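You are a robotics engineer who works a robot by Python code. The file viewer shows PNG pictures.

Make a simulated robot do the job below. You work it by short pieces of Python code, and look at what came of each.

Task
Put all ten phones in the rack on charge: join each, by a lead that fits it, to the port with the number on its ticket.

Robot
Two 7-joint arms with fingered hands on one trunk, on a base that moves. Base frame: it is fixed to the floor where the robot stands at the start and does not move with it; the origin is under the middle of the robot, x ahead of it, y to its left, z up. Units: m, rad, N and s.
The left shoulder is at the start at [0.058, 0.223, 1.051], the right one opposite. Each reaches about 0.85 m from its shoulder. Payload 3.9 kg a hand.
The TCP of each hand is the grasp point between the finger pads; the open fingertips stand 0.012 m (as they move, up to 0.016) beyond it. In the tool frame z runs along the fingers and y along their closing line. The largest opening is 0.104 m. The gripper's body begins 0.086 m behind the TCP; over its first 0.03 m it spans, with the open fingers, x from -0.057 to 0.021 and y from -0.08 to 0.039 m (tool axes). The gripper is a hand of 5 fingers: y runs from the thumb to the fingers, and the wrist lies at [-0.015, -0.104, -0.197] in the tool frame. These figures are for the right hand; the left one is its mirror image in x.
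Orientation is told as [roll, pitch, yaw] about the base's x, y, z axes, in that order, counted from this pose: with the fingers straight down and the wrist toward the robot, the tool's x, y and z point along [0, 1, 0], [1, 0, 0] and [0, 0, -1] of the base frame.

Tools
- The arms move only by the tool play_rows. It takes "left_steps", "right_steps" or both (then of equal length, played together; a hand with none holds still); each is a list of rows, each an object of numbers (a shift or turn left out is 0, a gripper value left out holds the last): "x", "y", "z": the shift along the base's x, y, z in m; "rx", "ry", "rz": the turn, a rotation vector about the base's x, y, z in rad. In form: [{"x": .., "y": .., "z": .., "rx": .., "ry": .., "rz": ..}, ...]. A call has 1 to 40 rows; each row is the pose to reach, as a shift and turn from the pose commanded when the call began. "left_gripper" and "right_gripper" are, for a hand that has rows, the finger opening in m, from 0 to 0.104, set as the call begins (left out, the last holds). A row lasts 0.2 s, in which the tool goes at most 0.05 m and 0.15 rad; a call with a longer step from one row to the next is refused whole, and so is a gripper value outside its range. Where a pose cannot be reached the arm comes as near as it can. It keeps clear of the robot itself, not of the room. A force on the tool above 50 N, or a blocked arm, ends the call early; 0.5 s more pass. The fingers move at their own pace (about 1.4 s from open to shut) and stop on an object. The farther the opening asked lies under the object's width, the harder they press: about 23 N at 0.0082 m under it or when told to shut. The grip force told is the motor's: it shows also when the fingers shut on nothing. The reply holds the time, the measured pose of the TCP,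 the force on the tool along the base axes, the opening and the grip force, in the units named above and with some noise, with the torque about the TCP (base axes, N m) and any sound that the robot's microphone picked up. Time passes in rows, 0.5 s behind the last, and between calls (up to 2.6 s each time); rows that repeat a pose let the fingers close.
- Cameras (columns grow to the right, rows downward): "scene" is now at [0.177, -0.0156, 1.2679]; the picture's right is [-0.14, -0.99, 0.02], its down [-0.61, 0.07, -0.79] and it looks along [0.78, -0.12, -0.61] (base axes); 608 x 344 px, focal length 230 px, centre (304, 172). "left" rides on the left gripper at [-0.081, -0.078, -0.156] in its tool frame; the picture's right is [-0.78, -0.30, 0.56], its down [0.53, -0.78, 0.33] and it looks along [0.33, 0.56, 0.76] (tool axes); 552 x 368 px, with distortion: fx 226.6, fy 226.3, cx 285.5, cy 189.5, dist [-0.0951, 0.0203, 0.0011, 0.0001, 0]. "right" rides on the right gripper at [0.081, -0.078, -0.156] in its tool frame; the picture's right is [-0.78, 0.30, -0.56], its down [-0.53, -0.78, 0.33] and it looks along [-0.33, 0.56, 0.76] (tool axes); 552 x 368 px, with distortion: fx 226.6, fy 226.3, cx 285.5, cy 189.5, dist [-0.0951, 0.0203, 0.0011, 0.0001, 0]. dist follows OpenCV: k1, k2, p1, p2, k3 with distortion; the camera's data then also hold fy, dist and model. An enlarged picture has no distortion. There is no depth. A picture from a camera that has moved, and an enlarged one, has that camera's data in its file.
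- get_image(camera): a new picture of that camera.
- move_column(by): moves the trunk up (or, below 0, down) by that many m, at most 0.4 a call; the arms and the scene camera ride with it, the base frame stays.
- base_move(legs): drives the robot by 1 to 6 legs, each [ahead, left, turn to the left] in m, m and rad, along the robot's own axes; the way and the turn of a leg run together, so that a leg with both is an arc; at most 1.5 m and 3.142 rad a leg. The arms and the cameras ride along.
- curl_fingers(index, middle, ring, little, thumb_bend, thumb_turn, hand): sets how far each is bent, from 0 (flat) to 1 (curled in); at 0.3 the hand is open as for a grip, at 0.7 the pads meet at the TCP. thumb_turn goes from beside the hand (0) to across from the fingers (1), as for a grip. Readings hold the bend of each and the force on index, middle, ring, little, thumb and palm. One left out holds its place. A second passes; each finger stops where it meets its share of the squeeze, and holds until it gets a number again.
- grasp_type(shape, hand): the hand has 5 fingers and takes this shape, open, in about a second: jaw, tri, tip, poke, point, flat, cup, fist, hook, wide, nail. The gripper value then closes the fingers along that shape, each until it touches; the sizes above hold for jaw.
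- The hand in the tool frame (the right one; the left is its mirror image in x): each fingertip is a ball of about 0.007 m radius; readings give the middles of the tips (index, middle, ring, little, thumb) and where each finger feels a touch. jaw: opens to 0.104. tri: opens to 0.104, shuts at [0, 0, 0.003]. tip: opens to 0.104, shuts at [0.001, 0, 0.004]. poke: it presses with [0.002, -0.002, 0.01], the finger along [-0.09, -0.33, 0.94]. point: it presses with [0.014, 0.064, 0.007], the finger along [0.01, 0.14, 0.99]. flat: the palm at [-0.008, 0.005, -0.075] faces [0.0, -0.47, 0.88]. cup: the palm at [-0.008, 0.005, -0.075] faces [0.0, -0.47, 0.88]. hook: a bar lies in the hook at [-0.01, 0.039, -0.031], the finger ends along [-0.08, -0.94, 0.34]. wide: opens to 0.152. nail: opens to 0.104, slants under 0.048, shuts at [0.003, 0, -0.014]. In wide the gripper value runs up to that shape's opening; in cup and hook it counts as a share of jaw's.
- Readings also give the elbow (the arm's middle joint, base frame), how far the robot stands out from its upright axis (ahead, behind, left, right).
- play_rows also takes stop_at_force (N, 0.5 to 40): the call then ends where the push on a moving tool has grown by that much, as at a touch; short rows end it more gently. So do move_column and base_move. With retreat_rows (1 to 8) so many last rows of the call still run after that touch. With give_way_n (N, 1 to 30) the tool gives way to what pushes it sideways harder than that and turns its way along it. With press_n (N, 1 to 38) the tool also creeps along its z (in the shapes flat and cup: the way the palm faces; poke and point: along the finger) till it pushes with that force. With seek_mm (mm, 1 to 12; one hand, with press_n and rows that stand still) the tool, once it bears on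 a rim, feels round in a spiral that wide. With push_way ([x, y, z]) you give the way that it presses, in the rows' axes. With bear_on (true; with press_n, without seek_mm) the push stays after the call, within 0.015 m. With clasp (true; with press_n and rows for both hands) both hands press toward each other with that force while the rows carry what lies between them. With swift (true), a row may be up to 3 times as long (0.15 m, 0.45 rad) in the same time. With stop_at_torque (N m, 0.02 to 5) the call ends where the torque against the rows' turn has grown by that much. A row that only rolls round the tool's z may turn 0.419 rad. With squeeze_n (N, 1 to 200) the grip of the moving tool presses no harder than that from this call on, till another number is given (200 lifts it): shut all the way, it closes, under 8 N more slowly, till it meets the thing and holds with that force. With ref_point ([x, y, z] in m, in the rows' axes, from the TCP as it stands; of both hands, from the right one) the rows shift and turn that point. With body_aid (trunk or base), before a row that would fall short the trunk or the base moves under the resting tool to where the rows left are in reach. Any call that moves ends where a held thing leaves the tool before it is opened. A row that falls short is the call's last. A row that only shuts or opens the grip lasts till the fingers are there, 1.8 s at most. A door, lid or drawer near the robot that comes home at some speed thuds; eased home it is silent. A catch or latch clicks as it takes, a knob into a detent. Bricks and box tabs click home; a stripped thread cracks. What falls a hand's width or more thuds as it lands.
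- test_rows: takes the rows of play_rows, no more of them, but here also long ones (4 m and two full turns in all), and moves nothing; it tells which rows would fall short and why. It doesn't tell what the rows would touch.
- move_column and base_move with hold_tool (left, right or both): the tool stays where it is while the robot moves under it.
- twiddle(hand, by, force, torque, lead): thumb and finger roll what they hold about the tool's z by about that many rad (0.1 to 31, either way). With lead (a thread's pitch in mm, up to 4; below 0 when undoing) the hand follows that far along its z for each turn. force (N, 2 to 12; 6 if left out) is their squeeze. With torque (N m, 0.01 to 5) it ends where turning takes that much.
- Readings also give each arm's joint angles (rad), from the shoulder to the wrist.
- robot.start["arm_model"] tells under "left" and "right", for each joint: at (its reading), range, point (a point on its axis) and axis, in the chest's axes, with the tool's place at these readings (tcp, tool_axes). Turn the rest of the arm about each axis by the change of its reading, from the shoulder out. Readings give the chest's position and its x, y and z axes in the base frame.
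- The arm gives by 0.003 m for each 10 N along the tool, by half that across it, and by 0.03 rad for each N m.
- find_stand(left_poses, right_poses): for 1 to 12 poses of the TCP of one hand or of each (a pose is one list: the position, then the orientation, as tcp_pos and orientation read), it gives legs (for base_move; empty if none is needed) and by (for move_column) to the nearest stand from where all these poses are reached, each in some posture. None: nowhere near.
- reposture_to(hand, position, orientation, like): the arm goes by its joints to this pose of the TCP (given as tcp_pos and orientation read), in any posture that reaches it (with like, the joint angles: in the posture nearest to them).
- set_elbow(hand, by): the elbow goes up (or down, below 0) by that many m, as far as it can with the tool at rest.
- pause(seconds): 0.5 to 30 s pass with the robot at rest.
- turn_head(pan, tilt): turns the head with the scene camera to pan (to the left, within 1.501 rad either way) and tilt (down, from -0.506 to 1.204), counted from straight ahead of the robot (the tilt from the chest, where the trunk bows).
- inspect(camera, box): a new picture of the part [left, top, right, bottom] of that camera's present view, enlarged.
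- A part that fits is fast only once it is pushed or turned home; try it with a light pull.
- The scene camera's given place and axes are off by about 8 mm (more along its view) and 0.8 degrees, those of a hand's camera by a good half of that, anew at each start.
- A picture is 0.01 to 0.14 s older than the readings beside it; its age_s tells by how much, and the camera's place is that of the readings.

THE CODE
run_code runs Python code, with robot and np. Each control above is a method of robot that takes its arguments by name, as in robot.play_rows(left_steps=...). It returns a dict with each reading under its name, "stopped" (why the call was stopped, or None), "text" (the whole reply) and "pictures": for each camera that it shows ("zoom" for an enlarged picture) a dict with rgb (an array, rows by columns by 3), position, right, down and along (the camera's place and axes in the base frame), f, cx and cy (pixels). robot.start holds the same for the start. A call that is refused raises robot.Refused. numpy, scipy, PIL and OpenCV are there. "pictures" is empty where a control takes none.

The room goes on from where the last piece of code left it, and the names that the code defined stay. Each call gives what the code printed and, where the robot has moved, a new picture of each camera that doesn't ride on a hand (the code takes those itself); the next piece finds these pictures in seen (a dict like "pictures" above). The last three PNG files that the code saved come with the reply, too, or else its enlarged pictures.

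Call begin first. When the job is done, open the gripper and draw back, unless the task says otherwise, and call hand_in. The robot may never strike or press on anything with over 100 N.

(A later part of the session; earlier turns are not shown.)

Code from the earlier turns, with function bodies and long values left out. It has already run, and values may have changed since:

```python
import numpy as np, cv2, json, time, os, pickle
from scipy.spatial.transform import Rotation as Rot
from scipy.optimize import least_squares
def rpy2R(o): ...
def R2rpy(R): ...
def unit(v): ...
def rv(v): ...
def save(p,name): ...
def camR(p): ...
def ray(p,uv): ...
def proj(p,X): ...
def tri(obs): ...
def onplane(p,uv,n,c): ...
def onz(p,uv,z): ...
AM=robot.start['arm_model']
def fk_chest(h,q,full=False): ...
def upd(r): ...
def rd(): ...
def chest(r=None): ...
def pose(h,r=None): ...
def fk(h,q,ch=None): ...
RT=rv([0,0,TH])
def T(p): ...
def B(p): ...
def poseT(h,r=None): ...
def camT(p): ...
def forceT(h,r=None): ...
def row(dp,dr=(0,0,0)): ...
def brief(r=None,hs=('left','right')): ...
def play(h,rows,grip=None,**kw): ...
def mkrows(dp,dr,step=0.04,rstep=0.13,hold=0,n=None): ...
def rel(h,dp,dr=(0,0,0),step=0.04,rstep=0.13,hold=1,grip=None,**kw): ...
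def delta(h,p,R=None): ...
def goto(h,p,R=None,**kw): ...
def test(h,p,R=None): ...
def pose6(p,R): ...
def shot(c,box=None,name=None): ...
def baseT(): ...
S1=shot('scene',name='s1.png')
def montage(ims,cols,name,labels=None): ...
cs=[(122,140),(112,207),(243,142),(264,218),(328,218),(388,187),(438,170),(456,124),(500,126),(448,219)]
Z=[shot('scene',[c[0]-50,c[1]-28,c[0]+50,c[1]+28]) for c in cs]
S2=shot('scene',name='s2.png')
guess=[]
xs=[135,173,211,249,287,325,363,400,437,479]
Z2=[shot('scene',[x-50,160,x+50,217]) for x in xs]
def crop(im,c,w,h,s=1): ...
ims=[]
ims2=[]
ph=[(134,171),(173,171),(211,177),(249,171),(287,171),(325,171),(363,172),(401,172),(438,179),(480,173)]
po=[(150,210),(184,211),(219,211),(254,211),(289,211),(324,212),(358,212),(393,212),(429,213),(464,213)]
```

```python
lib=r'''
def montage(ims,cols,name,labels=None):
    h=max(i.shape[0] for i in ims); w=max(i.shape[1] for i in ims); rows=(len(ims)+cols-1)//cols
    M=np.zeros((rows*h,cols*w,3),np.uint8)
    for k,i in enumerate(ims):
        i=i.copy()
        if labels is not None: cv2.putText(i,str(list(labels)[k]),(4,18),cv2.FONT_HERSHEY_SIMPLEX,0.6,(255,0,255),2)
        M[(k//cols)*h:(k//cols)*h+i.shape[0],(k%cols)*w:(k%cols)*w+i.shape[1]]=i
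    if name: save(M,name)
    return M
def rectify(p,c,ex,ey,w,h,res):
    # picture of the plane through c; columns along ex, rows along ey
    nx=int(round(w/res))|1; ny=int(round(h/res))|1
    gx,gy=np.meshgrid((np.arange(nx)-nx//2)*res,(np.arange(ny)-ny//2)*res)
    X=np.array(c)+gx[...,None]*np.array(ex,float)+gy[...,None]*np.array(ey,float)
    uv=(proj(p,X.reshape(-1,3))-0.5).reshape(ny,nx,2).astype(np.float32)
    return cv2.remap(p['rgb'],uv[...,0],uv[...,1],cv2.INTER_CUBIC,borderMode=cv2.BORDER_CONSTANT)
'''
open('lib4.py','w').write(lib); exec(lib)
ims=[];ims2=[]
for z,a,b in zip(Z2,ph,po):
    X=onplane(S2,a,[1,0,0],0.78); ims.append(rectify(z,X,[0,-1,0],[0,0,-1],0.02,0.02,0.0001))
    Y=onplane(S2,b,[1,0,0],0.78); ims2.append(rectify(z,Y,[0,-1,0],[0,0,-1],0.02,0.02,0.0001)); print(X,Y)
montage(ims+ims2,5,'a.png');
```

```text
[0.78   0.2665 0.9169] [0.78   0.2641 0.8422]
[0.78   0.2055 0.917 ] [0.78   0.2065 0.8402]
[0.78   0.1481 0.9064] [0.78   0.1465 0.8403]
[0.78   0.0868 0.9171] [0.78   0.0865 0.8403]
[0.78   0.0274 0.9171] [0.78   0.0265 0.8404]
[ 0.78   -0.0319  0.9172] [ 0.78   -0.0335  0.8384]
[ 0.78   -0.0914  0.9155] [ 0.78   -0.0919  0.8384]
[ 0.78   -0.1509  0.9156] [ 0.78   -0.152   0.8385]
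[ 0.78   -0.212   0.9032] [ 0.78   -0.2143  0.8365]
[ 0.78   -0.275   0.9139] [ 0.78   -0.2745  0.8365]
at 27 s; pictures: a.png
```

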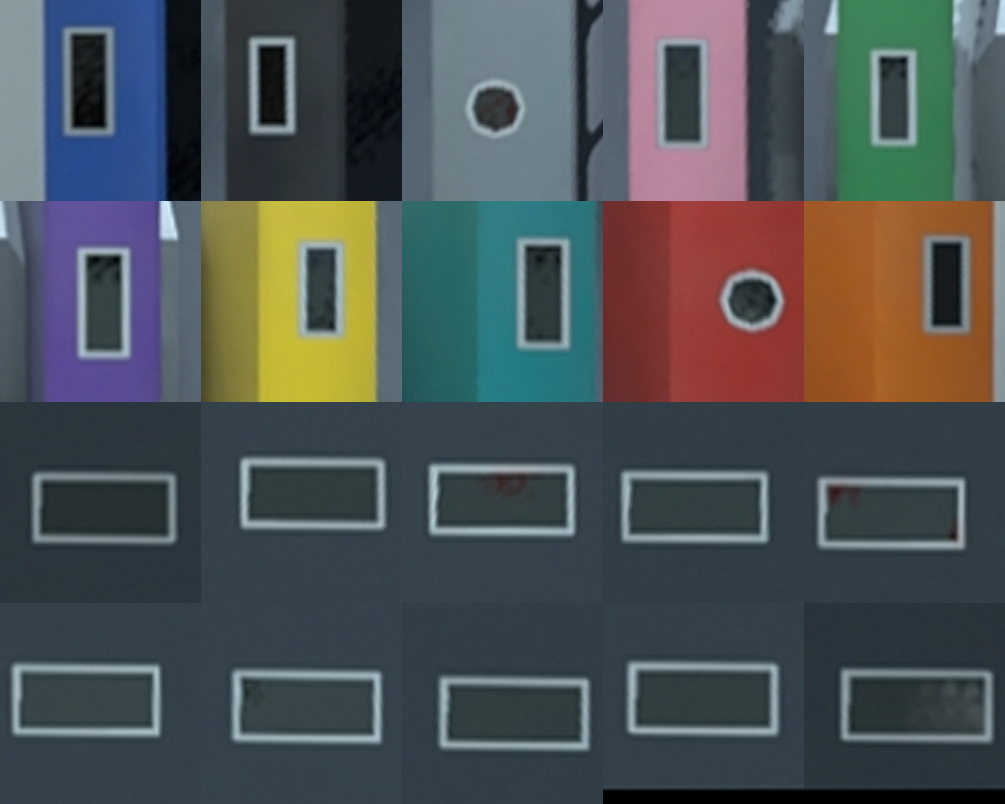

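```python
lib=r'''
KIND={1:'C',2:'M',3:'B',4:'C',5:'M',6:'C',7:'M',8:'C',9:'B',10:'M'}
TICKET={1:3,2:1,3:5,4:2,5:7,6:4,7:9,8:6,9:10,10:8}
OUT={'A':(0.0139,0.0065),'C':(0.0045,0.0102),'M':(0.0039,0.0089),'B':(0.0052,0.0052)}
def kind(k): return 'A' if k[0]=='p' else KIND[int(k[1:])]
CAL={c:np.zeros(6) for c in ('scene','left','right')}
def cal(p,x=None):
    x=CAL[p['cam']] if x is None else x
    q=dict(p); R=camR(p); U_,_,V_=np.linalg.svd(R); R=U_@V_
    q['position']=p['position']+R@x[:3]; R=R@rv(x[3:6]); q['right'],q['down'],q['along']=R.T; q['raw']=p
    return q
def templ(kd,res):
    w,h=OUT[kd]; nx=int((w+0.0028)/res)|1; ny=int((h+0.0028)/res)|1
    gx,gy=np.meshgrid((np.arange(nx)-nx//2)*res,(np.arange(ny)-ny//2)*res)
    d=np.hypot(gx,gy)-w/2 if kd=='B' else np.maximum(abs(gx)-w/2,abs(gy)-h/2)
    g=lambda s:np.exp(-d**2/2/s**2)/s
    return (g(0.00035)-g(0.0007)).astype(np.float32)
def peak(M):
    j,i=np.unravel_index(np.argmax(M),M.shape); dx=dy=0
    if 0<i<M.shape[1]-1: dx=0.5*(M[j,i-1]-M[j,i+1])/(M[j,i-1]-2*M[j,i]+M[j,i+1])
    if 0<j<M.shape[0]-1: dy=0.5*(M[j-1,i]-M[j+1,i])/(M[j-1,i]-2*M[j,i]+M[j+1,i])
    return i+dx,j+dy,float(M[j,i])
def find_socket(z,X,kd,search=0.012):
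    res=0.0001; t=templ(kd,res); w,h=OUT[kd]
    im=rectify(z,X,[0,-1,0],[0,0,-1],w+0.003+2*search,h+0.003+2*search,res)
    g=im.min(2).astype(np.float32); g=cv2.GaussianBlur(g,(0,0),1.5)-cv2.GaussianBlur(g,(0,0),7)
    M=cv2.matchTemplate(g,t,cv2.TM_CCOEFF_NORMED); i,j,s=peak(M)
    i+=t.shape[1]//2-im.shape[1]//2; j+=t.shape[0]//2-im.shape[0]//2
    return np.array(X)+[0,-i*res,-j*res],s,im
SIZE={'scene':(608,344),'left':(552,368),'right':(552,368)}
def zoom_at(c,full,X,mag=6,name=None):
    W,H=SIZE[c]; uv=proj(cal(full) if 'raw' not in full else full,X); w=W/mag/2;h=H/mag/2
    x=np.clip(uv[0],w,W-w); y=np.clip(uv[1],h,H-h)
    return cal(shot(c,[x-w,y-h,x+w,y+h],name))
def visible(full,X,m=15):
    W,H=SIZE[full['cam']]; c=(np.array(X)-full['position'])@camR(full)
    if c[2]<0.03 or np.hypot(c[0],c[1])/c[2]>1.7: return False
    uv=proj(full,X); return m<uv[0]<W-m and m<uv[1]<H-m
def strip(p): return {k:v for k,v in p.items() if k not in('rgb','raw')}
def collect(c,keys=None,search=0.012,thr=0.6):
    full=cal(shot(c)); out=[]; vid=len(VIEWS); VIEWS.append(dict(cam=c,r={k:v for k,v in rd().items() if k not in('pictures','text')}))
    for k in (keys or SOCK):
        X=SOCK[k]
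        if not visible(full,X): continue
        if abs(unit(X-full['position'])[0])<0.3: continue
        z=zoom_at(c,full,X); Y,s,im=find_socket(z,X,kind(k),search)
        out.append((k,round(s,2),((Y-X)[1:]*1000).round(1).tolist()))
        if s>thr: OBS.append(dict(view=vid,key=k,p=strip(z['raw']),uv=proj(z,Y),s=s))
    return out
'''
open('lib5.py','w').write(lib); exec(lib)
SOCK={}
for i,(z,a,b) in enumerate(zip(Z2,ph,po)):
    X=onplane(S2,a,[1,0,0],0.78); Y,s,_=find_socket(z,X,KIND[i+1],0.005); SOCK[f's{i+1}']=Y
    X=onplane(S2,b,[1,0,0],0.78); Y2,s2,_=find_socket(z,X,'A',0.005); SOCK[f'p{i+1}']=Y2; print(Y,round(s,2),Y2,round(s2,2))
OBS=[];VIEWS=[]
t=time.time(); print(collect('scene')); print(time.time()-t)
r=upd(robot.turn_head(pan=0.4,tilt=0.3)); robot.pause(seconds=1); print(collect('scene'))
r=upd(robot.turn_head(pan=-0.4,tilt=-0.2)); robot.pause(seconds=1); print(collect('scene'))
r=upd(robot.turn_head(pan=0,tilt=0.45)); robot.pause(seconds=1); S1=shot('scene')
r=upd(robot.move_column(by=0.15)); r=upd(robot.pause(seconds=1)); print(collect('scene')); print(r['text'])
```

```text
[0.78   0.2676 0.9188] 0.92 [0.78   0.2637 0.8417] 0.88
[0.78   0.2084 0.9185] 0.91 [0.78   0.2053 0.8411] 0.9
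[0.78   0.1488 0.9056] 0.88 [0.78   0.1465 0.8405] 0.91
[0.78   0.0888 0.9178] 0.78 [0.78   0.0873 0.8399] 0.93
[0.78   0.0285 0.9174] 0.93 [0.78   0.0278 0.8393] 0.94
[ 0.78   -0.0322  0.9171] 0.93 [ 0.78   -0.0321  0.8387] 0.95
[ 0.78   -0.0934  0.9167] 0.94 [ 0.78   -0.0924  0.8381] 0.94
[ 0.78   -0.155   0.9164] 0.96 [ 0.78   -0.1532  0.8375] 0.94
[ 0.78   -0.2169  0.9032] 0.88 [ 0.78   -0.2142  0.8369] 0.92
[ 0.78   -0.2792  0.9157] 0.93 [ 0.78   -0.2757  0.8363] 0.89
[('s1', 0.91, [0.0, -0.0]), ('p1', 0.87, [0.1, 0.0]), ('s2', 0.9, [0.0, -0.0]), ('p2', 0.9, [0.1, 0.0]), ('s3', 0.89, [0.0, 0.0]), ('p3', 0.91, [0.0, 0.0]), ('s4', 0.8, [0.0, 0.0]), ('p4', 0.93, [0.1, 0.0]), ('s5', 0.93, [0.0, -0.0]), ('p5', 0.93, [0.0, 0.0]), ('s6', 0.94, [0.0, -0.0]), ('p6', 0.95, [0.0, 0.0]), ('s7', 0.93, [0.1, 0.1]), ('p7', 0.94, [0.1, -0.0]), ('s8', 0.95, [0.1, 0.0]), ('p8', 0.92, [0.1, 0.0]), ('s9', 0.89, [0.1, -0.0]), ('p9', 0.92, [0.1, -0.0]), ('s10', 0.93, [0.1, -0.0]), ('p10', 0.89, [0.0, -0.0])]
17.635878324508667
[('s1', 0.88, [-2.7, 1.4]), ('p1', 0.84, [-1.9, 1.4]), ('s2', 0.88, [-2.4, 1.5]), ('p2', 0.86, [-1.7, 1.6]), ('s3', 0.86, [-2.2, 1.7]), ('p3', 0.87, [-1.5, 1.7]), ('s4', 0.79, [-1.9, 1.7]), ('p4', 0.9, [-1.2, 1.9]), ('s5', 0.89, [-1.5, 1.9]), ('p5', 0.92, [-0.9, 2.0]), ('s6', 0.93, [-1.2, 2.0]), ('p6', 0.92, [-0.6, 2.1]), ('s7', 0.94, [-0.8, 2.1]), ('p7', 0.93, [-0.3, 2.2]), ('p8', 0.92, [0.1, 2.4])]
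[('s3', 0.86, [3.0, -1.5]), ('p3', 0.91, [2.6, -1.4]), ('s4', 0.78, [3.0, -1.5]), ('p4', 0.93, [2.5, -1.5]), ('s5', 0.93, [2.9, -1.6]), ('p5', 0.94, [2.4, -1.5]), ('s6', 0.95, [2.9, -1.6]), ('p6', 0.94, [2.3, -1.6]), ('s7', 0.93, [2.9, -1.6]), ('p7', 0.94, [2.3, -1.6]), ('s8', 0.95, [2.8, -1.7]), ('p8', 0.92, [2.2, -1.6]), ('s9', 0.89, [2.8, -1.8]), ('p9', 0.88, [2.2, -1.6]), ('s10', 0.89, [2.8, -1.8]), ('p10', 0.89, [2.1, -1.7])]
[('s1', 0.9, [-1.9, 1.9]), ('p1', 0.9, [-0.7, 2.8]), ('s2', 0.89, [-2.0, 1.9]), ('p2', 0.87, [-1.0, 2.8]), ('s3', 0.89, [-2.0, 1.7]), ('p3', 0.82, [-1.3, 2.6]), ('s4', 0.8, [-1.8, 1.4]), ('p4', 0.92, [-1.4, 2.5]), ('s5', 0.92, [-1.4, 1.3]), ('p5', 0.87, [-1.3, 2.5]), ('s6', 0.89, [-1.0, 1.1]), ('p6', 0.89, [-1.2, 2.2]), ('s7', 0.85, [-0.4, 0.8]), ('p7', 0.84, [-0.9, 2.3]), ('s8', 0.93, [0.4, 0.7]), ('p8', 0.8, [-0.4, 2.2]), ('s9', 0.87, [1.3, 0.6]), ('p9', 0.78, [0.2, 2.0]), ('s10', 0.87, [2.4, 0.4]), ('p10', 0.9, [0.9, 2.0])]
time_s: 37.5
left_tcp_pos: [0.6118, 0.1982, 1.167]
left_orientation: [0.003, 0.075, -0.223]
left_contact_force: [-0.9, 0.0, 0.5]
left_mean force: [0.12, -0.16, 0.22]
left_torque: [0.01, -0.01, -0.01]
left_finger_gap: 0.0196
left_grip_force: 0.0
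left_shape: nail
left_bend: [0.72, 0.93, 0.95, 0.96, 0.5, 1.0]
left_finger forces: [0.0, 0.1, 0.1, 0.0, 0.0, 0.0]
left_fingertips: [[-0.0027, 0.0167, -0.0134], [0.0092, -0.0033, -0.0469], [0.0234, -0.0065, -0.0557], [0.0362, -0.0069, -0.062], [-0.0023, -0.0173, -0.0149]]
left_joint angles: [2.157, 1.031, -1.012, 1.712, 1.552, -2.011, 0.656]
left_elbow: [0.4383, 0.41, 1.141]
right_tcp_pos: [0.4641, -0.4209, 1.1524]
right_orientation: [-0.001, 0.123, -0.223]
right_contact_force: [0.1, 0.4, 0.0]
right_mean force: [-0.04, 0.04, -0.01]
right_torque: [0.0, 0.0, 0.01]
right_finger_gap: 0.0184
right_grip_force: 0.1
right_shape: tip
right_bend: [0.61, 0.93, 0.95, 0.96, 0.62, 1.0]
right_finger forces: [0.0, 0.0, 0.0, 0.0, 0.0, 0.0]
right_fingertips: [[0.0002, 0.0172, 0.0041], [-0.008, -0.0044, -0.0481], [-0.0253, -0.0069, -0.0563], [-0.0358, -0.0076, -0.0618], [-0.0006, -0.0184, 0.0035]]
right_joint angles: [2.178, 1.014, -1.07, 1.752, -1.534, 2.007, -2.407]
right_elbow: [0.222, -0.5547, 1.145]
trunk travel left (down, up): [-0.176, 0.216]
robot x, y, heading: [0.1124, -0.0266, -0.22]
stands out: [0.496, 0.423, 0.571, 0.568]
chest position: [0.1348, -0.0311, 1.0592]
chest axes: [[0.9622, -0.2178, -0.1633], [0.2207, 0.9753, -0.0001], [0.1593, -0.036, 0.9866]]
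head pan, tilt: [0.002, 0.449]
at 38 s; pictures: scene, 137_zoom.png, 138_zoom.png, 139_zoom.png
```

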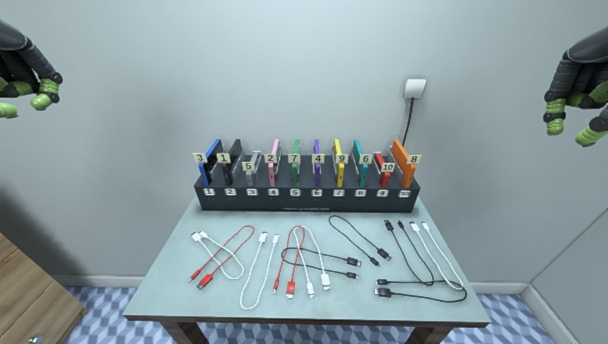

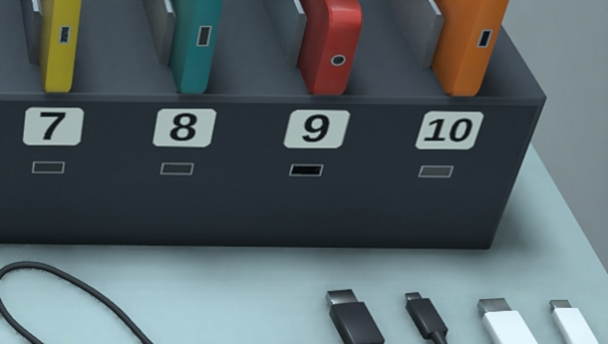

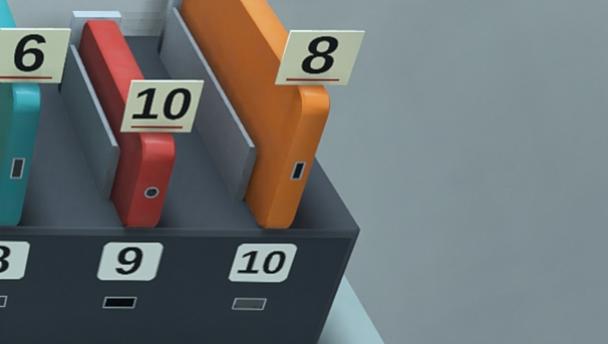

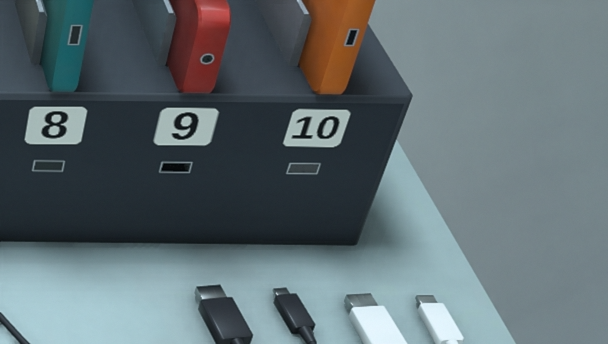

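```python
lib=r'''
ZT=0.795; UR=0.78
def blank(): save(np.zeros((8,8,3),np.uint8),'x.png')
def chestT(r=None):
    c,C=chest(r); return RT.T@c,RT.T@C
def fkT(h,q,ch=None): return fk(h,q,ch or chestT())
def ik(h,p,R,q0=None,ch=None,wq=0.02,margin=0.03):
    ch=ch or chestT(); q0=np.array(rd()[h+'_joint angles'] if q0 is None else q0,float)
    lo,hi=np.array(AM[h]['range']).T; lo=lo+margin;hi=hi-margin; q0=np.clip(q0,lo+1e-4,hi-1e-4)
    def f(q):
        a,A,P=fk(h,q,ch); return np.r_[(a-p)*10,Rot.from_matrix(A@R.T).as_rotvec()*2,(q-q0)*wq]
    s=least_squares(f,q0,bounds=(lo,hi),max_nfev=60); e=s.fun
    return s.x,np.linalg.norm(e[:3])/10,np.linalg.norm(e[3:6])/2
MIR={'right':np.array([1,1,1.]),'left':np.array([-1,1,1.])}
CAMP=np.array([0.081,-0.078,-0.156])
def RT_rpy(o): return rpy2R(o)
def camaxes(h):
    A=np.array([[-0.7768,0.2955,-0.557],[-0.534,-0.7775,0.332],[-0.335,0.555,0.7613]])
    if h=='left': A=A*[-1,1,1]; A[0]*=-1
    return A.T
def fakecam(h,p,R):
    C=R@camaxes(h); return dict(cam=h,position=p+R@(CAMP*MIR[h]),right=C[:,0],down=C[:,1],along=C[:,2],f=226.6,fy=226.3,cx=285.5,cy=189.5,dist=np.array([-0.0951,0.0203,0.0011,0.0001,0]))
def Rgrip(h,a,n,tau):
    # a: plug axis towards the tip; n: side of the plug where the hand is; tau: lean back
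    a=unit(a); n=unit(n-a*(np.dot(n,a))); x=np.cos(tau)*a+np.sin(tau)*n; z=np.sin(tau)*a-np.cos(tau)*n
    if h=='left': x=-x
    return np.array([x,np.cross(z,x),z]).T
def dirv(deg): return np.array([np.cos(np.radians(deg)),np.sin(np.radians(deg)),0])
UP=np.array([0,0,1.])
def fit_cal(verbose=True):
    keys=sorted({o['key'] for o in OBS if o['key'][0]=='s'}); vs=sorted({o['view'] for o in OBS}); cams=['scene','left','right']
    def unpack(x):
        C={c:x[6*i:6*i+6] for i,c in enumerate(cams)}; u0,v0,z0,ang,pitch=x[18:23]; S={}
        for j in range(1,11):
            d=(5.5-j)*pitch; S[f'p{j}']=np.array([u0-d*np.sin(ang),v0+d*np.cos(ang),z0])
        for i,k in enumerate(keys): S[k]=x[23+3*i:26+3*i]
        o=23+3*len(keys); V={v:x[o+6*i:o+6*i+6] for i,v in enumerate(vs)}
        return C,S,V
    pre=[]
    for o in OBS:
        p=o['p']; R=camR(p); U_,_,V_=np.linalg.svd(R); pre.append((p['position'],U_@V_,(o['uv']-[p['cx'],p['cy']])/p['f']))
    P0=np.array([a[0] for a in pre]);Rm=np.array([a[1] for a in pre]);N=np.array([a[2] for a in pre])
    ci=np.array([cams.index(o['p']['cam']) for o in OBS]);vi=np.array([vs.index(o['view']) for o in OBS])
    def f(x):
        C,S,V=unpack(x); X=np.array([S[o['key']] for o in OBS]); Cc=np.array([C[c] for c in cams])[ci]+np.array([V[v] for v in vs])[vi]
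        c=np.einsum('nij,ni->nj',Rm,X-P0)-Cc[:,:3]; c=Rot.from_rotvec(Cc[:,3:]).inv().apply(c)
        e=(c[:,:2]/c[:,2:]-N)/0.0004
        pr=[C[c]/np.r_[[0.008]*3,[0.014]*3] for c in cams]+[V[v]/np.r_[[0.0002]*3,[0.0004]*3] for v in vs]+[[(S[k][0]-x[18])/0.02 for k in keys]]
        return np.concatenate([e.ravel()]+pr)
    x0=np.r_[np.concatenate([CAL[c] for c in cams]),0.78,-0.004,0.839,0,0.06,np.concatenate([SOCK[k] for k in keys]),np.zeros(6*len(vs))]
    s=least_squares(f,x0,loss='soft_l1',f_scale=2,x_scale=0.001); C,S,V=unpack(s.x)
    CAL.update({c:C[c].copy() for c in cams}); SOCK.update({k:v.copy() for k,v in S.items()})
    e=s.fun[:2*len(OBS)].reshape(-1,2)*0.4
    if verbose:
        sd=np.sqrt(np.diag(np.linalg.pinv(s.jac.T@s.jac)))
        for i,c in enumerate(cams): print(c,CAL[c]*1000,'sd',(sd[6*i:6*i+6]*1000).round(2))
        print('rack',s.x[18:23],sd[18:23]*1000)
        for i,v in enumerate(vs): print(v,VIEWS[v]['cam'],(vi==i).sum(),'rms mrad %.2f'%np.sqrt((e[vi==i]**2).mean()),(V[v]*1000).round(2))
    return s.x[18:23]
'''
open('lib6.py','w').write(lib); exec(lib)
print(fit_cal())
for k in SOCK: print(k,SOCK[k])
for rpy,cp in [((0,-0.5,0.3),(0.50,-0.2,1.08)),((0,-0.5,1.0),(0.55,-0.25,1.05)),((0.8,-0.3,0.5),(0.55,-0.2,1.08)),((0,-0.2,0.2),(0.55,-0.1,1.12))]:
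    R=rpy2R(rpy); p=np.array(cp)-R@CAMP; q,e1,e2=ik('right',p,R); fc=fakecam('right',p,R)
    print(p,q.round(2),round(e1,4),round(e2,3),[proj(fc,SOCK[k]).round(0) for k in ('p1','p5','p10')]); print(test('right',p,R))
blank()
```

```text
scene [-1.7648  3.5265  5.111  -3.6764 -5.2311  0.4852] sd [1.9  2.99 0.45 0.94 1.06 0.64]
left [-0.  0.  0.  0. -0.  0.] sd [ 8.  8.  8. 14. 14. 14.]
right [-0.  0. -0.  0. -0.  0.] sd [ 8.  8.  8. 14. 14. 14.]
rack [ 0.7824  0.0018  0.8321 -0.0125  0.06  ] [1.0618 2.1778 2.8587 1.1902 0.1023]
0 scene 20 rms mrad 0.04 [-0.01  0.01  0.01 -0.02 -0.   -0.03]
1 scene 15 rms mrad 0.03 [ 0.   -0.   -0.01  0.02  0.    0.01]
2 scene 16 rms mrad 0.05 [ 0.01 -0.01 -0.    0.   -0.01  0.01]
3 scene 20 rms mrad 0.05 [-0.    0.    0.   -0.    0.    0.01]
[ 0.7824  0.0018  0.8321 -0.0125  0.06  ]
s1 [0.7817 0.2717 0.9127]
p1 [0.7858 0.2717 0.8321]
s2 [0.7811 0.2119 0.9125]
p2 [0.785  0.2117 0.8321]
s3 [0.7802 0.1518 0.9001]
p3 [0.7843 0.1518 0.8321]
s4 [0.7795 0.0918 0.9126]
p4 [0.7835 0.0918 0.8321]
s5 [0.7788 0.0319 0.9126]
p5 [0.7828 0.0318 0.8321]
s6 [ 0.778  -0.0281  0.9126]
p6 [ 0.782  -0.0282  0.8321]
s7 [ 0.7772 -0.0881  0.9127]
p7 [ 0.7813 -0.0882  0.8321]
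s8 [ 0.7764 -0.1481  0.9127]
p8 [ 0.7805 -0.1482  0.8321]
s9 [ 0.7757 -0.208   0.9002]
p9 [ 0.7798 -0.2081  0.8321]
s10 [ 0.775  -0.268   0.9127]
p10 [ 0.779  -0.2681  0.8321]
[ 0.6608 -0.2351  0.9805] [ 1.6   1.27 -1.24  2.19 -2.26  0.86 -2.29] 0.0 0.0 [array([14., 39.]), array([119., 136.]), array([258., 261.])]
every row is in reach
right fingertips at the last pose, as now bent (base frame): [[0.609, -0.377, 0.986], [0.566, -0.388, 1.021], [0.561, -0.405, 1.027], [0.558, -0.417, 1.032], [0.578, -0.379, 0.97]]
[ 0.6956 -0.1732  0.9505] [ 2.44  0.87 -2.54  1.7  -2.83 -0.43 -1.66] 0.0012 0.011 [array([201., 110.]), array([227., 178.]), array([302., 360.])]
right hand would fall short: row 7, 8, 9 (row 7: joint 7 at its end (1 is at the shoulder); short by 0.023 m and 0.105 rad; another posture of the arm reaches the last pose; with body_aid the robot looks for a place from which the rows are in reach)
right fingertips at the last pose, as now bent (base frame): [[0.652, -0.314, 0.956], [0.626, -0.35, 0.991], [0.633, -0.366, 0.997], [0.638, -0.377, 1.002], [0.629, -0.335, 0.94]]
[ 0.6321 -0.092   0.9437] [ 1.16  0.93 -0.86  1.84 -1.28  0.77 -2.9 ] 0.0 0.0 [array([237., 157.]), array([306., 197.]), array([507., 313.])]
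every row is in reach
right fingertips at the last pose, as now bent (base frame): [[0.611, -0.225, 0.947], [0.595, -0.274, 0.97], [0.599, -0.291, 0.963], [0.602, -0.302, 0.959], [0.579, -0.234, 0.937]]
[ 0.6714 -0.158   0.9826] [ 1.74  0.86 -1.23  2.   -2.1   1.37 -2.21] 0.0 0.0 [array([31., 21.]), array([159., 135.]), array([299., 258.])]
every row is in reach
right fingertips at the last pose, as now bent (base frame): [[0.637, -0.306, 0.983], [0.606, -0.313, 1.03], [0.601, -0.33, 1.037], [0.598, -0.341, 1.043], [0.602, -0.305, 0.977]]
at 38 s; pictures: scene, x.png
```

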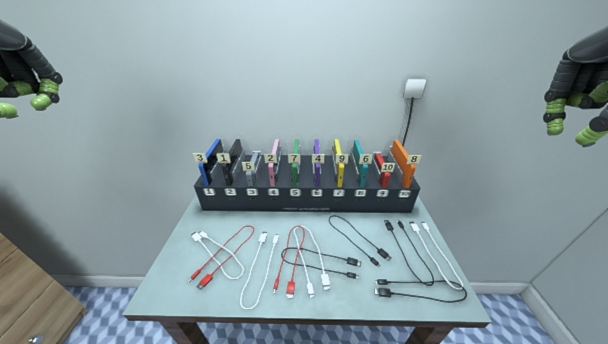

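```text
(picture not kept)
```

```python
tau=np.radians(30)
def sweep(h,q0,poses,ch=None,show=True):
    q=np.array(q0); out=[]
    for name,p,R in poses:
        q,e1,e2=ik(h,np.array(p),R,q,ch,wq=0.01); _,_,P=fkT(h,q,ch); out.append((q,e1,e2))
        if show: print(name,q.round(2),'err %.3f %.2f'%(e1,e2),'elbow',P[3].round(2))
    return out
print(chestT())
for q0 in ([2.157,1.031,-1.012,1.712,1.552,-2.011,0.656],rd()['right_joint angles']):
    print('---')
    sweep('right',q0,[(f'pick{d}',[0.62,-0.15,0.81],Rgrip('right',dirv(d),UP,tau)) for d in (90,120,150,180,210,180,150,120,90,60,30,0)]+[(f'port{v}',[0.76,v,0.83],Rgrip('right',dirv(0),UP,tau)) for v in (-0.15,-0.3,0,0.1,-0.15)]+[(f'roll{d}',[0.7,-0.15,0.91],Rgrip('right',dirv(0),[0,-np.sin(np.radians(d)),np.cos(np.radians(d))],tau)) for d in (30,60,90)]+[(f'ph{v}',[0.76,v,0.91],Rgrip('right',dirv(0),[0,-1,0],tau)) for v in (-0.27,0,0.27)])
blank()
```

```text
(array([ 0.1383, -0.0003,  1.0592]), array([[ 0.9865, -0.002 ,  0.1633],
       [ 0.0019,  1.    ,  0.0004],
       [-0.1633, -0.0001,  0.9866]]))
---
pick90 [ 1.17  1.07 -1.18  2.09  0.93 -0.87  1.28] err 0.000 0.00 elbow [ 0.33 -0.5   0.97]
pick120 [ 1.12  0.97 -1.01  1.8   1.6  -0.94  0.27] err 0.000 0.00 elbow [ 0.35 -0.48  0.95]
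pick150 [ 1.19  0.75 -0.96  1.44  1.88 -1.35 -0.36] err 0.000 0.00 elbow [ 0.4  -0.43  0.94]
pick180 [ 1.33  0.51 -1.03  1.08  1.92 -1.75 -0.82] err 0.000 0.00 elbow [ 0.45 -0.37  0.95]
pick210 [ 1.54  0.3  -1.4   0.77  2.04 -1.98 -1.33] err 0.000 0.00 elbow [ 0.49 -0.3   1.  ]
pick180 [ 1.47  0.56 -1.32  1.08  2.13 -1.63 -0.88] err 0.000 0.00 elbow [ 0.46 -0.38  0.98]
pick150 [ 1.4   0.82 -1.3   1.44  2.08 -1.19 -0.43] err 0.000 0.00 elbow [ 0.4  -0.45  0.98]
pick120 [ 1.36  1.03 -1.33  1.8   1.73 -0.79  0.26] err 0.000 0.00 elbow [ 0.35 -0.49  0.99]
pick90 [ 1.16  1.07 -1.16  2.09  0.93 -0.88  1.27] err 0.000 0.00 elbow [ 0.33 -0.5   0.97]
pick60 [ 1.08  0.91 -1.12  2.25  0.48 -1.4   1.92] err 0.000 0.00 elbow [ 0.35 -0.47  0.93]
pick30 [ 1.08  0.63 -1.14  2.2   0.29 -1.98  2.31] err 0.000 0.00 elbow [ 0.4  -0.4   0.89]
pick0 [ 1.59  0.53 -1.64  1.96  0.86 -1.98  2.97] err 0.017 0.14 elbow [ 0.47 -0.37  1.01]
port-0.15 [ 1.66  0.31 -1.65  1.4   0.81 -1.84  2.79] err 0.000 0.00 elbow [ 0.49 -0.3   1.03]
port-0.3 [ 1.68  0.69 -1.68  1.56  0.76 -1.68  2.65] err 0.000 0.00 elbow [ 0.44 -0.41  1.04]
port0 [ 1.64 -0.14 -1.64  0.96  0.81 -1.87  2.78] err 0.000 0.00 elbow [ 0.5  -0.16  1.02]
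port0.1 [ 1.61 -0.37 -1.57  0.71  0.73 -1.79  2.74] err 0.016 0.09 elbow [ 0.47 -0.08  1.02]
port-0.15 [ 1.62  0.32 -1.59  1.4   0.75 -1.88  2.75] err 0.000 0.00 elbow [ 0.49 -0.3   1.02]
roll30 [ 1.61  0.63 -1.25  1.8   1.07 -1.8   2.9 ] err 0.000 0.00 elbow [ 0.45 -0.4   1.03]
roll60 [ 1.4   0.84 -1.03  1.84  1.29 -1.39  2.88] err 0.000 0.00 elbow [ 0.4  -0.46  0.99]
roll90 [ 1.08  0.95 -0.82  1.8   1.62 -0.97  2.69] err 0.000 0.00 elbow [ 0.35 -0.48  0.94]
ph-0.27 [ 1.13  0.93 -0.71  1.34  1.83 -1.19  2.25] err 0.000 0.00 elbow [ 0.36 -0.48  0.95]
ph0 [ 1.21  0.48 -0.89  1.56  1.28 -1.03  2.89] err 0.000 0.00 elbow [ 0.44 -0.36  0.92]
ph0.27 [ 1.26 -0.3  -0.8   0.97  0.77 -1.01  2.97] err 0.000 0.00 elbow [ 0.46 -0.11  0.93]
---
pick90 [ 1.22  1.08 -1.24  2.09 -2.21  0.85 -1.84] err 0.000 0.00 elbow [ 0.33 -0.5   0.98]
pick120 [ 1.15  0.98 -1.05  1.8  -1.52  0.92 -2.87] err 0.000 0.00 elbow [ 0.35 -0.48  0.95]
pick150 [ 1.16  0.8  -0.92  1.75 -1.57  1.28 -2.97] err 0.031 0.31 elbow [ 0.38 -0.45  0.93]
pick180 [ 1.26  0.68 -0.97  1.76 -1.57  1.51 -2.97] err 0.074 0.66 elbow [ 0.42 -0.42  0.94]
pick210 [ 1.17  0.44 -0.73  1.69 -1.48  1.98 -2.97] err 0.137 0.90 elbow [ 0.44 -0.35  0.9 ]
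pick180 [ 1.26  0.68 -0.97  1.76 -1.57  1.51 -2.97] err 0.074 0.66 elbow [ 0.42 -0.42  0.94]
pick150 [ 1.16  0.8  -0.92  1.75 -1.57  1.28 -2.97] err 0.031 0.31 elbow [ 0.38 -0.45  0.93]
pick120 [ 1.    0.92 -0.84  1.8  -1.6   1.03 -2.87] err 0.000 0.00 elbow [ 0.34 -0.47  0.92]
pick90 [ 0.8   0.92 -0.69  2.09 -2.23  1.09 -2.06] err 0.000 0.00 elbow [ 0.31 -0.47  0.89]
pick60 [ 0.74  0.73 -0.7   2.25 -2.76  1.53 -1.5 ] err 0.000 0.00 elbow [ 0.33 -0.43  0.85]
pick30 [ 1.11  0.64 -1.17  2.2  -2.83  1.97 -0.81] err 0.000 0.00 elbow [ 0.4 -0.4  0.9]
pick0 [ 1.75  0.42 -1.86  1.96 -2.12  1.98  0.13] err 0.000 0.00 elbow [ 0.48 -0.34  1.05]
port-0.15 [ 1.79  0.29 -1.85  1.4  -2.16  1.74 -0.27] err 0.000 0.00 elbow [ 0.5  -0.3   1.07]
port-0.3 [ 1.84  0.66 -1.92  1.56 -2.24  1.58 -0.4 ] err 0.000 0.00 elbow [ 0.45 -0.41  1.08]
port0 [ 1.73 -0.15 -1.81  0.96 -2.13  1.79 -0.3 ] err 0.000 0.00 elbow [ 0.5  -0.15  1.05]
port0.1 [ 1.61 -0.37 -1.57  0.71 -2.41  1.79 -0.4 ] err 0.016 0.09 elbow [ 0.47 -0.08  1.02]
port-0.15 [ 1.62  0.32 -1.59  1.4  -2.39  1.88 -0.39] err 0.000 0.00 elbow [ 0.49 -0.3   1.02]
roll30 [ 1.61  0.63 -1.25  1.8  -2.08  1.8  -0.24] err 0.000 0.00 elbow [ 0.45 -0.4   1.03]
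roll60 [ 1.4   0.85 -1.03  1.84 -1.85  1.39 -0.26] err 0.000 0.00 elbow [ 0.4  -0.46  0.99]
roll90 [ 1.08  0.95 -0.82  1.8  -1.52  0.97 -0.45] err 0.000 0.00 elbow [ 0.35 -0.48  0.94]
ph-0.27 [ 1.13  0.93 -0.71  1.34 -1.31  1.19 -0.89] err 0.000 0.00 elbow [ 0.36 -0.48  0.95]
ph0 [ 1.21  0.48 -0.89  1.56 -1.86  1.03 -0.25] err 0.000 0.00 elbow [ 0.44 -0.36  0.92]
ph0.27 [ 1.39 -0.21 -1.07  0.97 -2.16  0.88 -0.04] err 0.000 0.00 elbow [ 0.48 -0.14  0.95]
at 38 s; pictures: x.png
```

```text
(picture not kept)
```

```python
upd(robot.grasp_type(shape='nail',hand='right')); play('right',[{}]*5,grip=0.016)
def settle(s=0.6): return upd(robot.pause(seconds=s))
ims=[]
for rpy,cp in [((0,-0.2,0.2),(0.55,-0.1,1.12)),((0,-0.5,0.3),(0.50,-0.2,1.08)),((0.8,-0.3,0.5),(0.55,-0.2,1.08))]:
    R=rpy2R(rpy); p=np.array(cp)-R@CAMP
    goto('right',p,R); settle(); brief(hs=['right']); print(collect('right',keys=['p1','s1','p2','p3','s3','p4','s5','p5','p6','s6','p7','s8','p8','p9','s10']))
    ims.append(shot('right')['rgb'])
montage(ims,2,'a.png'); fit_cal();
```

```text
right p [ 0.6715 -0.1573  0.9832] rpy [-0.003 -0.199  0.202] F [ 0.1 -0.3 -0.3] gap 0.0169 grip 0.1 q [1.868, 0.88, -1.372, 2.007, -2.058, 1.304, -2.169]
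[('p1', 0.82, [-4.7, 7.8]), ('p2', 0.82, [-3.7, 7.3]), ('p3', 0.82, [-2.7, 6.9]), ('s3', 0.87, [-3.1, 5.8]), ('p4', 0.84, [-1.7, 6.5]), ('s5', 0.88, [-1.2, 4.8]), ('p5', 0.84, [-0.7, 6.0]), ('p6', 0.85, [0.2, 5.6]), ('s6', 0.92, [-0.2, 4.5]), ('p7', 0.86, [1.1, 5.3]), ('s8', 0.93, [1.6, 3.6]), ('p8', 0.86, [2.1, 4.9]), ('p9', 0.83, [3.0, 4.4]), ('s10', 0.24, [6.3, -5.0])]
right p [ 0.661  -0.2366  0.9798] rpy [ 0.    -0.496  0.3  ] F [ 1.   0.1 -0.1] gap 0.0169 grip 0.1 q [1.7, 1.279, -1.33, 2.192, -2.241, 0.853, -2.274]
[('p2', 0.89, [-0.5, 6.2]), ('p3', 0.89, [-0.2, 6.0]), ('s3', 0.82, [-0.7, 5.5]), ('p4', 0.86, [0.2, 5.7]), ('s5', 0.85, [0.0, 4.9]), ('p5', 0.9, [0.5, 5.5]), ('p6', 0.89, [0.9, 5.2]), ('s6', 0.93, [0.4, 4.7]), ('p7', 0.9, [1.4, 5.0]), ('s8', 0.93, [1.4, 4.2]), ('p8', 0.89, [1.9, 4.7]), ('p9', 0.91, [2.5, 4.5]), ('s10', 0.42, [2.5, 3.6])]
right p [ 0.6328 -0.0932  0.9447] rpy [ 0.802 -0.302  0.493] F [-0.   0.5  0.5] gap 0.0169 grip 0.2 q [1.438, 1.026, -1.239, 1.852, -1.063, 0.588, -2.998]
[('p1', 0.59, [0.6, 3.3]), ('s1', 0.56, [-1.0, 3.4]), ('p2', 0.71, [0.6, 3.1]), ('p3', 0.75, [0.7, 2.7]), ('s3', 0.63, [0.0, 2.8]), ('p4', 0.8, [1.1, 2.4]), ('s5', 0.85, [0.6, 2.0]), ('p5', 0.18, [3.5, -6.9]), ('p6', 0.24, [1.5, 1.8]), ('s6', 0.46, [-10.4, 2.7]), ('p7', 0.29, [-4.7, 6.1]), ('s8', 0.19, [-9.2, -12.1]), ('p8', 0.18, [-7.4, 1.0]), ('p9', 0.27, [-0.1, -2.8])]
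scene [-1.8378  3.437   4.6598 -3.7158 -5.628   0.1994] sd [0.56 0.78 0.33 0.75 0.72 0.48]
left [ 0. -0.  0.  0. -0. -0.] sd [ 8.  8.  8. 14. 14. 14.]
right [-2.3328  2.7722 -2.7264  0.0912  4.9579 -5.0735] sd [0.51 0.93 0.38 0.97 1.17 0.61]
rack [ 0.7817  0.002   0.8327 -0.012   0.0599] [0.6942 0.6431 0.6428 0.7899 0.0691]
0 scene 20 rms mrad 0.04 [-0.02 -0.01 -0.02  0.01 -0.04  0.  ]
1 scene 15 rms mrad 0.04 [-0.08  0.07 -0.04 -0.1  -0.1  -0.04]
2 scene 16 rms mrad 0.07 [ 0.07 -0.1  -0.03  0.17  0.06  0.06]
3 scene 20 rms mrad 0.07 [ 0.02  0.05  0.1  -0.08  0.07 -0.02]
4 right 13 rms mrad 0.11 [-0.12 -0.02 -0.18  0.09 -0.53 -0.15]
5 right 12 rms mrad 0.13 [-0.01  0.24  0.13 -0.32  0.12  0.22]
6 right 5 rms mrad 0.24 [ 0.14 -0.2   0.04  0.22  0.36 -0.06]
at 49 s; pictures: scene, a.png
```

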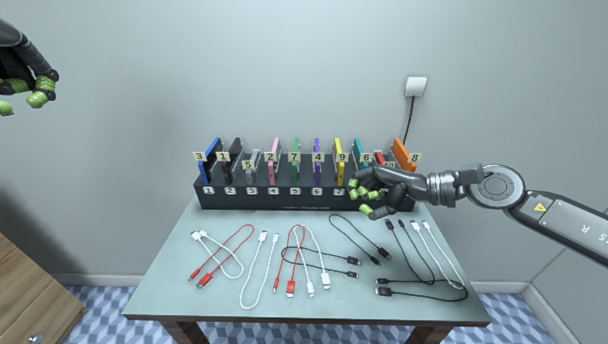

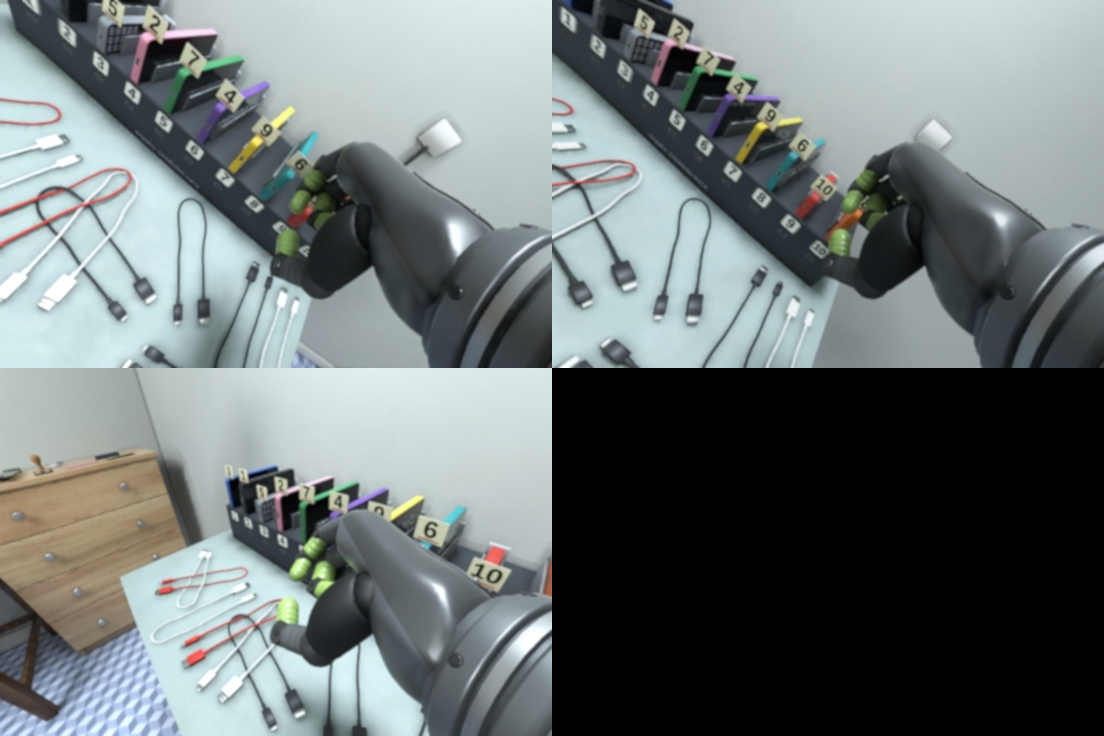

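```python
ims=[];sc=[]
for p,R in [((0.62,-0.15,0.99),rpy2R((0,-0.5,0.0))),((0.66,-0.1,0.96),Rgrip('right',dirv(0),[0,-1,0],np.radians(50))),((0.62,-0.15,0.95),Rgrip('right',dirv(-10),[0,-0.3,1],np.radians(50)))]:
    print(test('right',p,R)[:200])
    goto('right',p,R); settle(); brief(hs=['right'])
    if len(ims)>0 or p[2]<0.98: print(collect('right',search=0.004))
    ims.append(shot('right')['rgb']); sc.append(shot('scene')['rgb'])
montage(ims[1:]+sc[1:],2,'a.png'); fit_cal();
```

```text
every row is in reach
right fingertips at the last pose, as now bent (base frame): [[0.579, -0.281, 1.009], [0.544, -0.284, 1.028], [0.534, -0.3, 1.034], [0.527, -0.309, 1.04], [0.551, -0.276, 0.995]]
right p [ 0.6193 -0.1488  0.9887] rpy [-0.003 -0.494  0.003] F [-0.4  0.3 -0.4] gap 0.0169 grip 0.0 q [1.892, 0.892, -1.496, 2.391, -2.494, 1.543, -1.655]
every row is in reach
right fingertips at the last pose, as now bent (base frame): [[0.61, -0.253, 0.944], [0.576, -0.258, 0.965], [0.561, -0.247, 0.968], [0.55, -0.24, 0.969], [0.609, -0.252, 0.976]]
right p [ 0.6597 -0.1004  0.96  ] rpy [ 0.145  1.565 -2.297] F [-0.2  0.6  0.4] gap 0.0169 grip 0.0 q [1.255, 0.909, -0.944, 2.203, -2.105, 1.105, 0.511]
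[('s1', 0.24, [0.5, -1.0]), ('p1', 0.16, [-3.8, -1.3]), ('s2', 0.15, [4.1, 2.3]), ('p2', 0.11, [1.9, -4.1]), ('s3', 0.51, [0.0, -0.9]), ('p3', 0.7, [0.5, -1.3]), ('s4', 0.43, [0.4, -0.7]), ('p4', 0.76, [0.4, -1.2]), ('s5', 0.8, [-0.1, -0.5]), ('p5', 0.82, [0.3, -1.1]), ('s6', 0.88, [-0.1, -0.4]), ('p6', 0.88, [-0.0, -1.0]), ('s7', 0.92, [-0.4, -0.2]), ('p7', 0.92, [-0.4, -0.8]), ('s8', 0.94, [-0.6, -0.2]), ('p8', 0.93, [-0.6, -0.8]), ('s9', 0.96, [-0.8, -0.1]), ('p9', 0.95, [-1.0, -0.6])]
every row is in reach
right fingertips at the last pose, as now bent (base frame): [[0.557, -0.297, 0.957], [0.533, -0.27, 0.974], [0.519, -0.259, 0.968], [0.508, -0.252, 0.964], [0.567, -0.268, 0.966
right p [ 0.622  -0.1482  0.9512] rpy [ 0.876  0.288 -1.744] F [-0.4 -0.3 -0.4] gap 0.0169 grip 0.2 q [2.053, 0.476, -1.747, 2.129, -1.948, 2.018, 0.546]
[('s6', 0.95, [-0.3, 0.2]), ('p6', 0.91, [-0.3, -0.7]), ('s7', 0.95, [-0.6, 0.1]), ('p7', 0.89, [-0.6, -0.8]), ('s8', 0.96, [-0.9, 0.1]), ('p8', 0.87, [-1.1, -0.8]), ('s9', 0.92, [-1.3, -0.0]), ('p9', 0.83, [-1.5, -0.7]), ('s10', 0.9, [-1.8, -0.0]), ('p10', 0.79, [-2.1, -0.8])]
scene [-1.5878  3.5349  4.3202 -3.9434 -4.9328  0.5055] sd [0.27 0.29 0.28 0.61 0.54 0.4 ]
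left [ 0.  0.  0.  0.  0. -0.] sd [ 8.  8.  8. 14. 14. 14.]
right [-1.8082  2.8068 -2.1539 -1.3832  3.2947 -4.7035] sd [0.19 0.2  0.28 0.52 0.46 0.49]
rack [ 0.781   0.0015  0.8329 -0.0127  0.0599] [0.2801 0.224  0.2968 0.5626 0.0591]
0 scene 20 rms mrad 0.05 [ 0.   -0.04 -0.06  0.01  0.03 -0.02]
1 scene 15 rms mrad 0.07 [-0.17  0.11 -0.11 -0.08 -0.19  0.11]
2 scene 16 rms mrad 0.08 [ 0.2  -0.12  0.01  0.16  0.19 -0.13]
3 scene 20 rms mrad 0.09 [-0.02  0.05  0.17 -0.09 -0.03  0.04]
4 right 13 rms mrad 0.14 [-0.06  0.03 -0.74 -0.02 -0.34 -0.31]
5 right 12 rms mrad 0.14 [ 0.04  0.18 -0.19 -0.2   0.01  0.23]
6 right 5 rms mrad 0.18 [ 0.24 -0.49  0.01  0.62  0.5   0.02]
7 right 12 rms mrad 0.15 [-0.03 -0.08  0.16 -0.15  0.03  0.03]
8 right 10 rms mrad 0.19 [-0.17  0.22  0.87 -0.13 -0.15  0.  ]
at 61 s; pictures: scene, a.png
```

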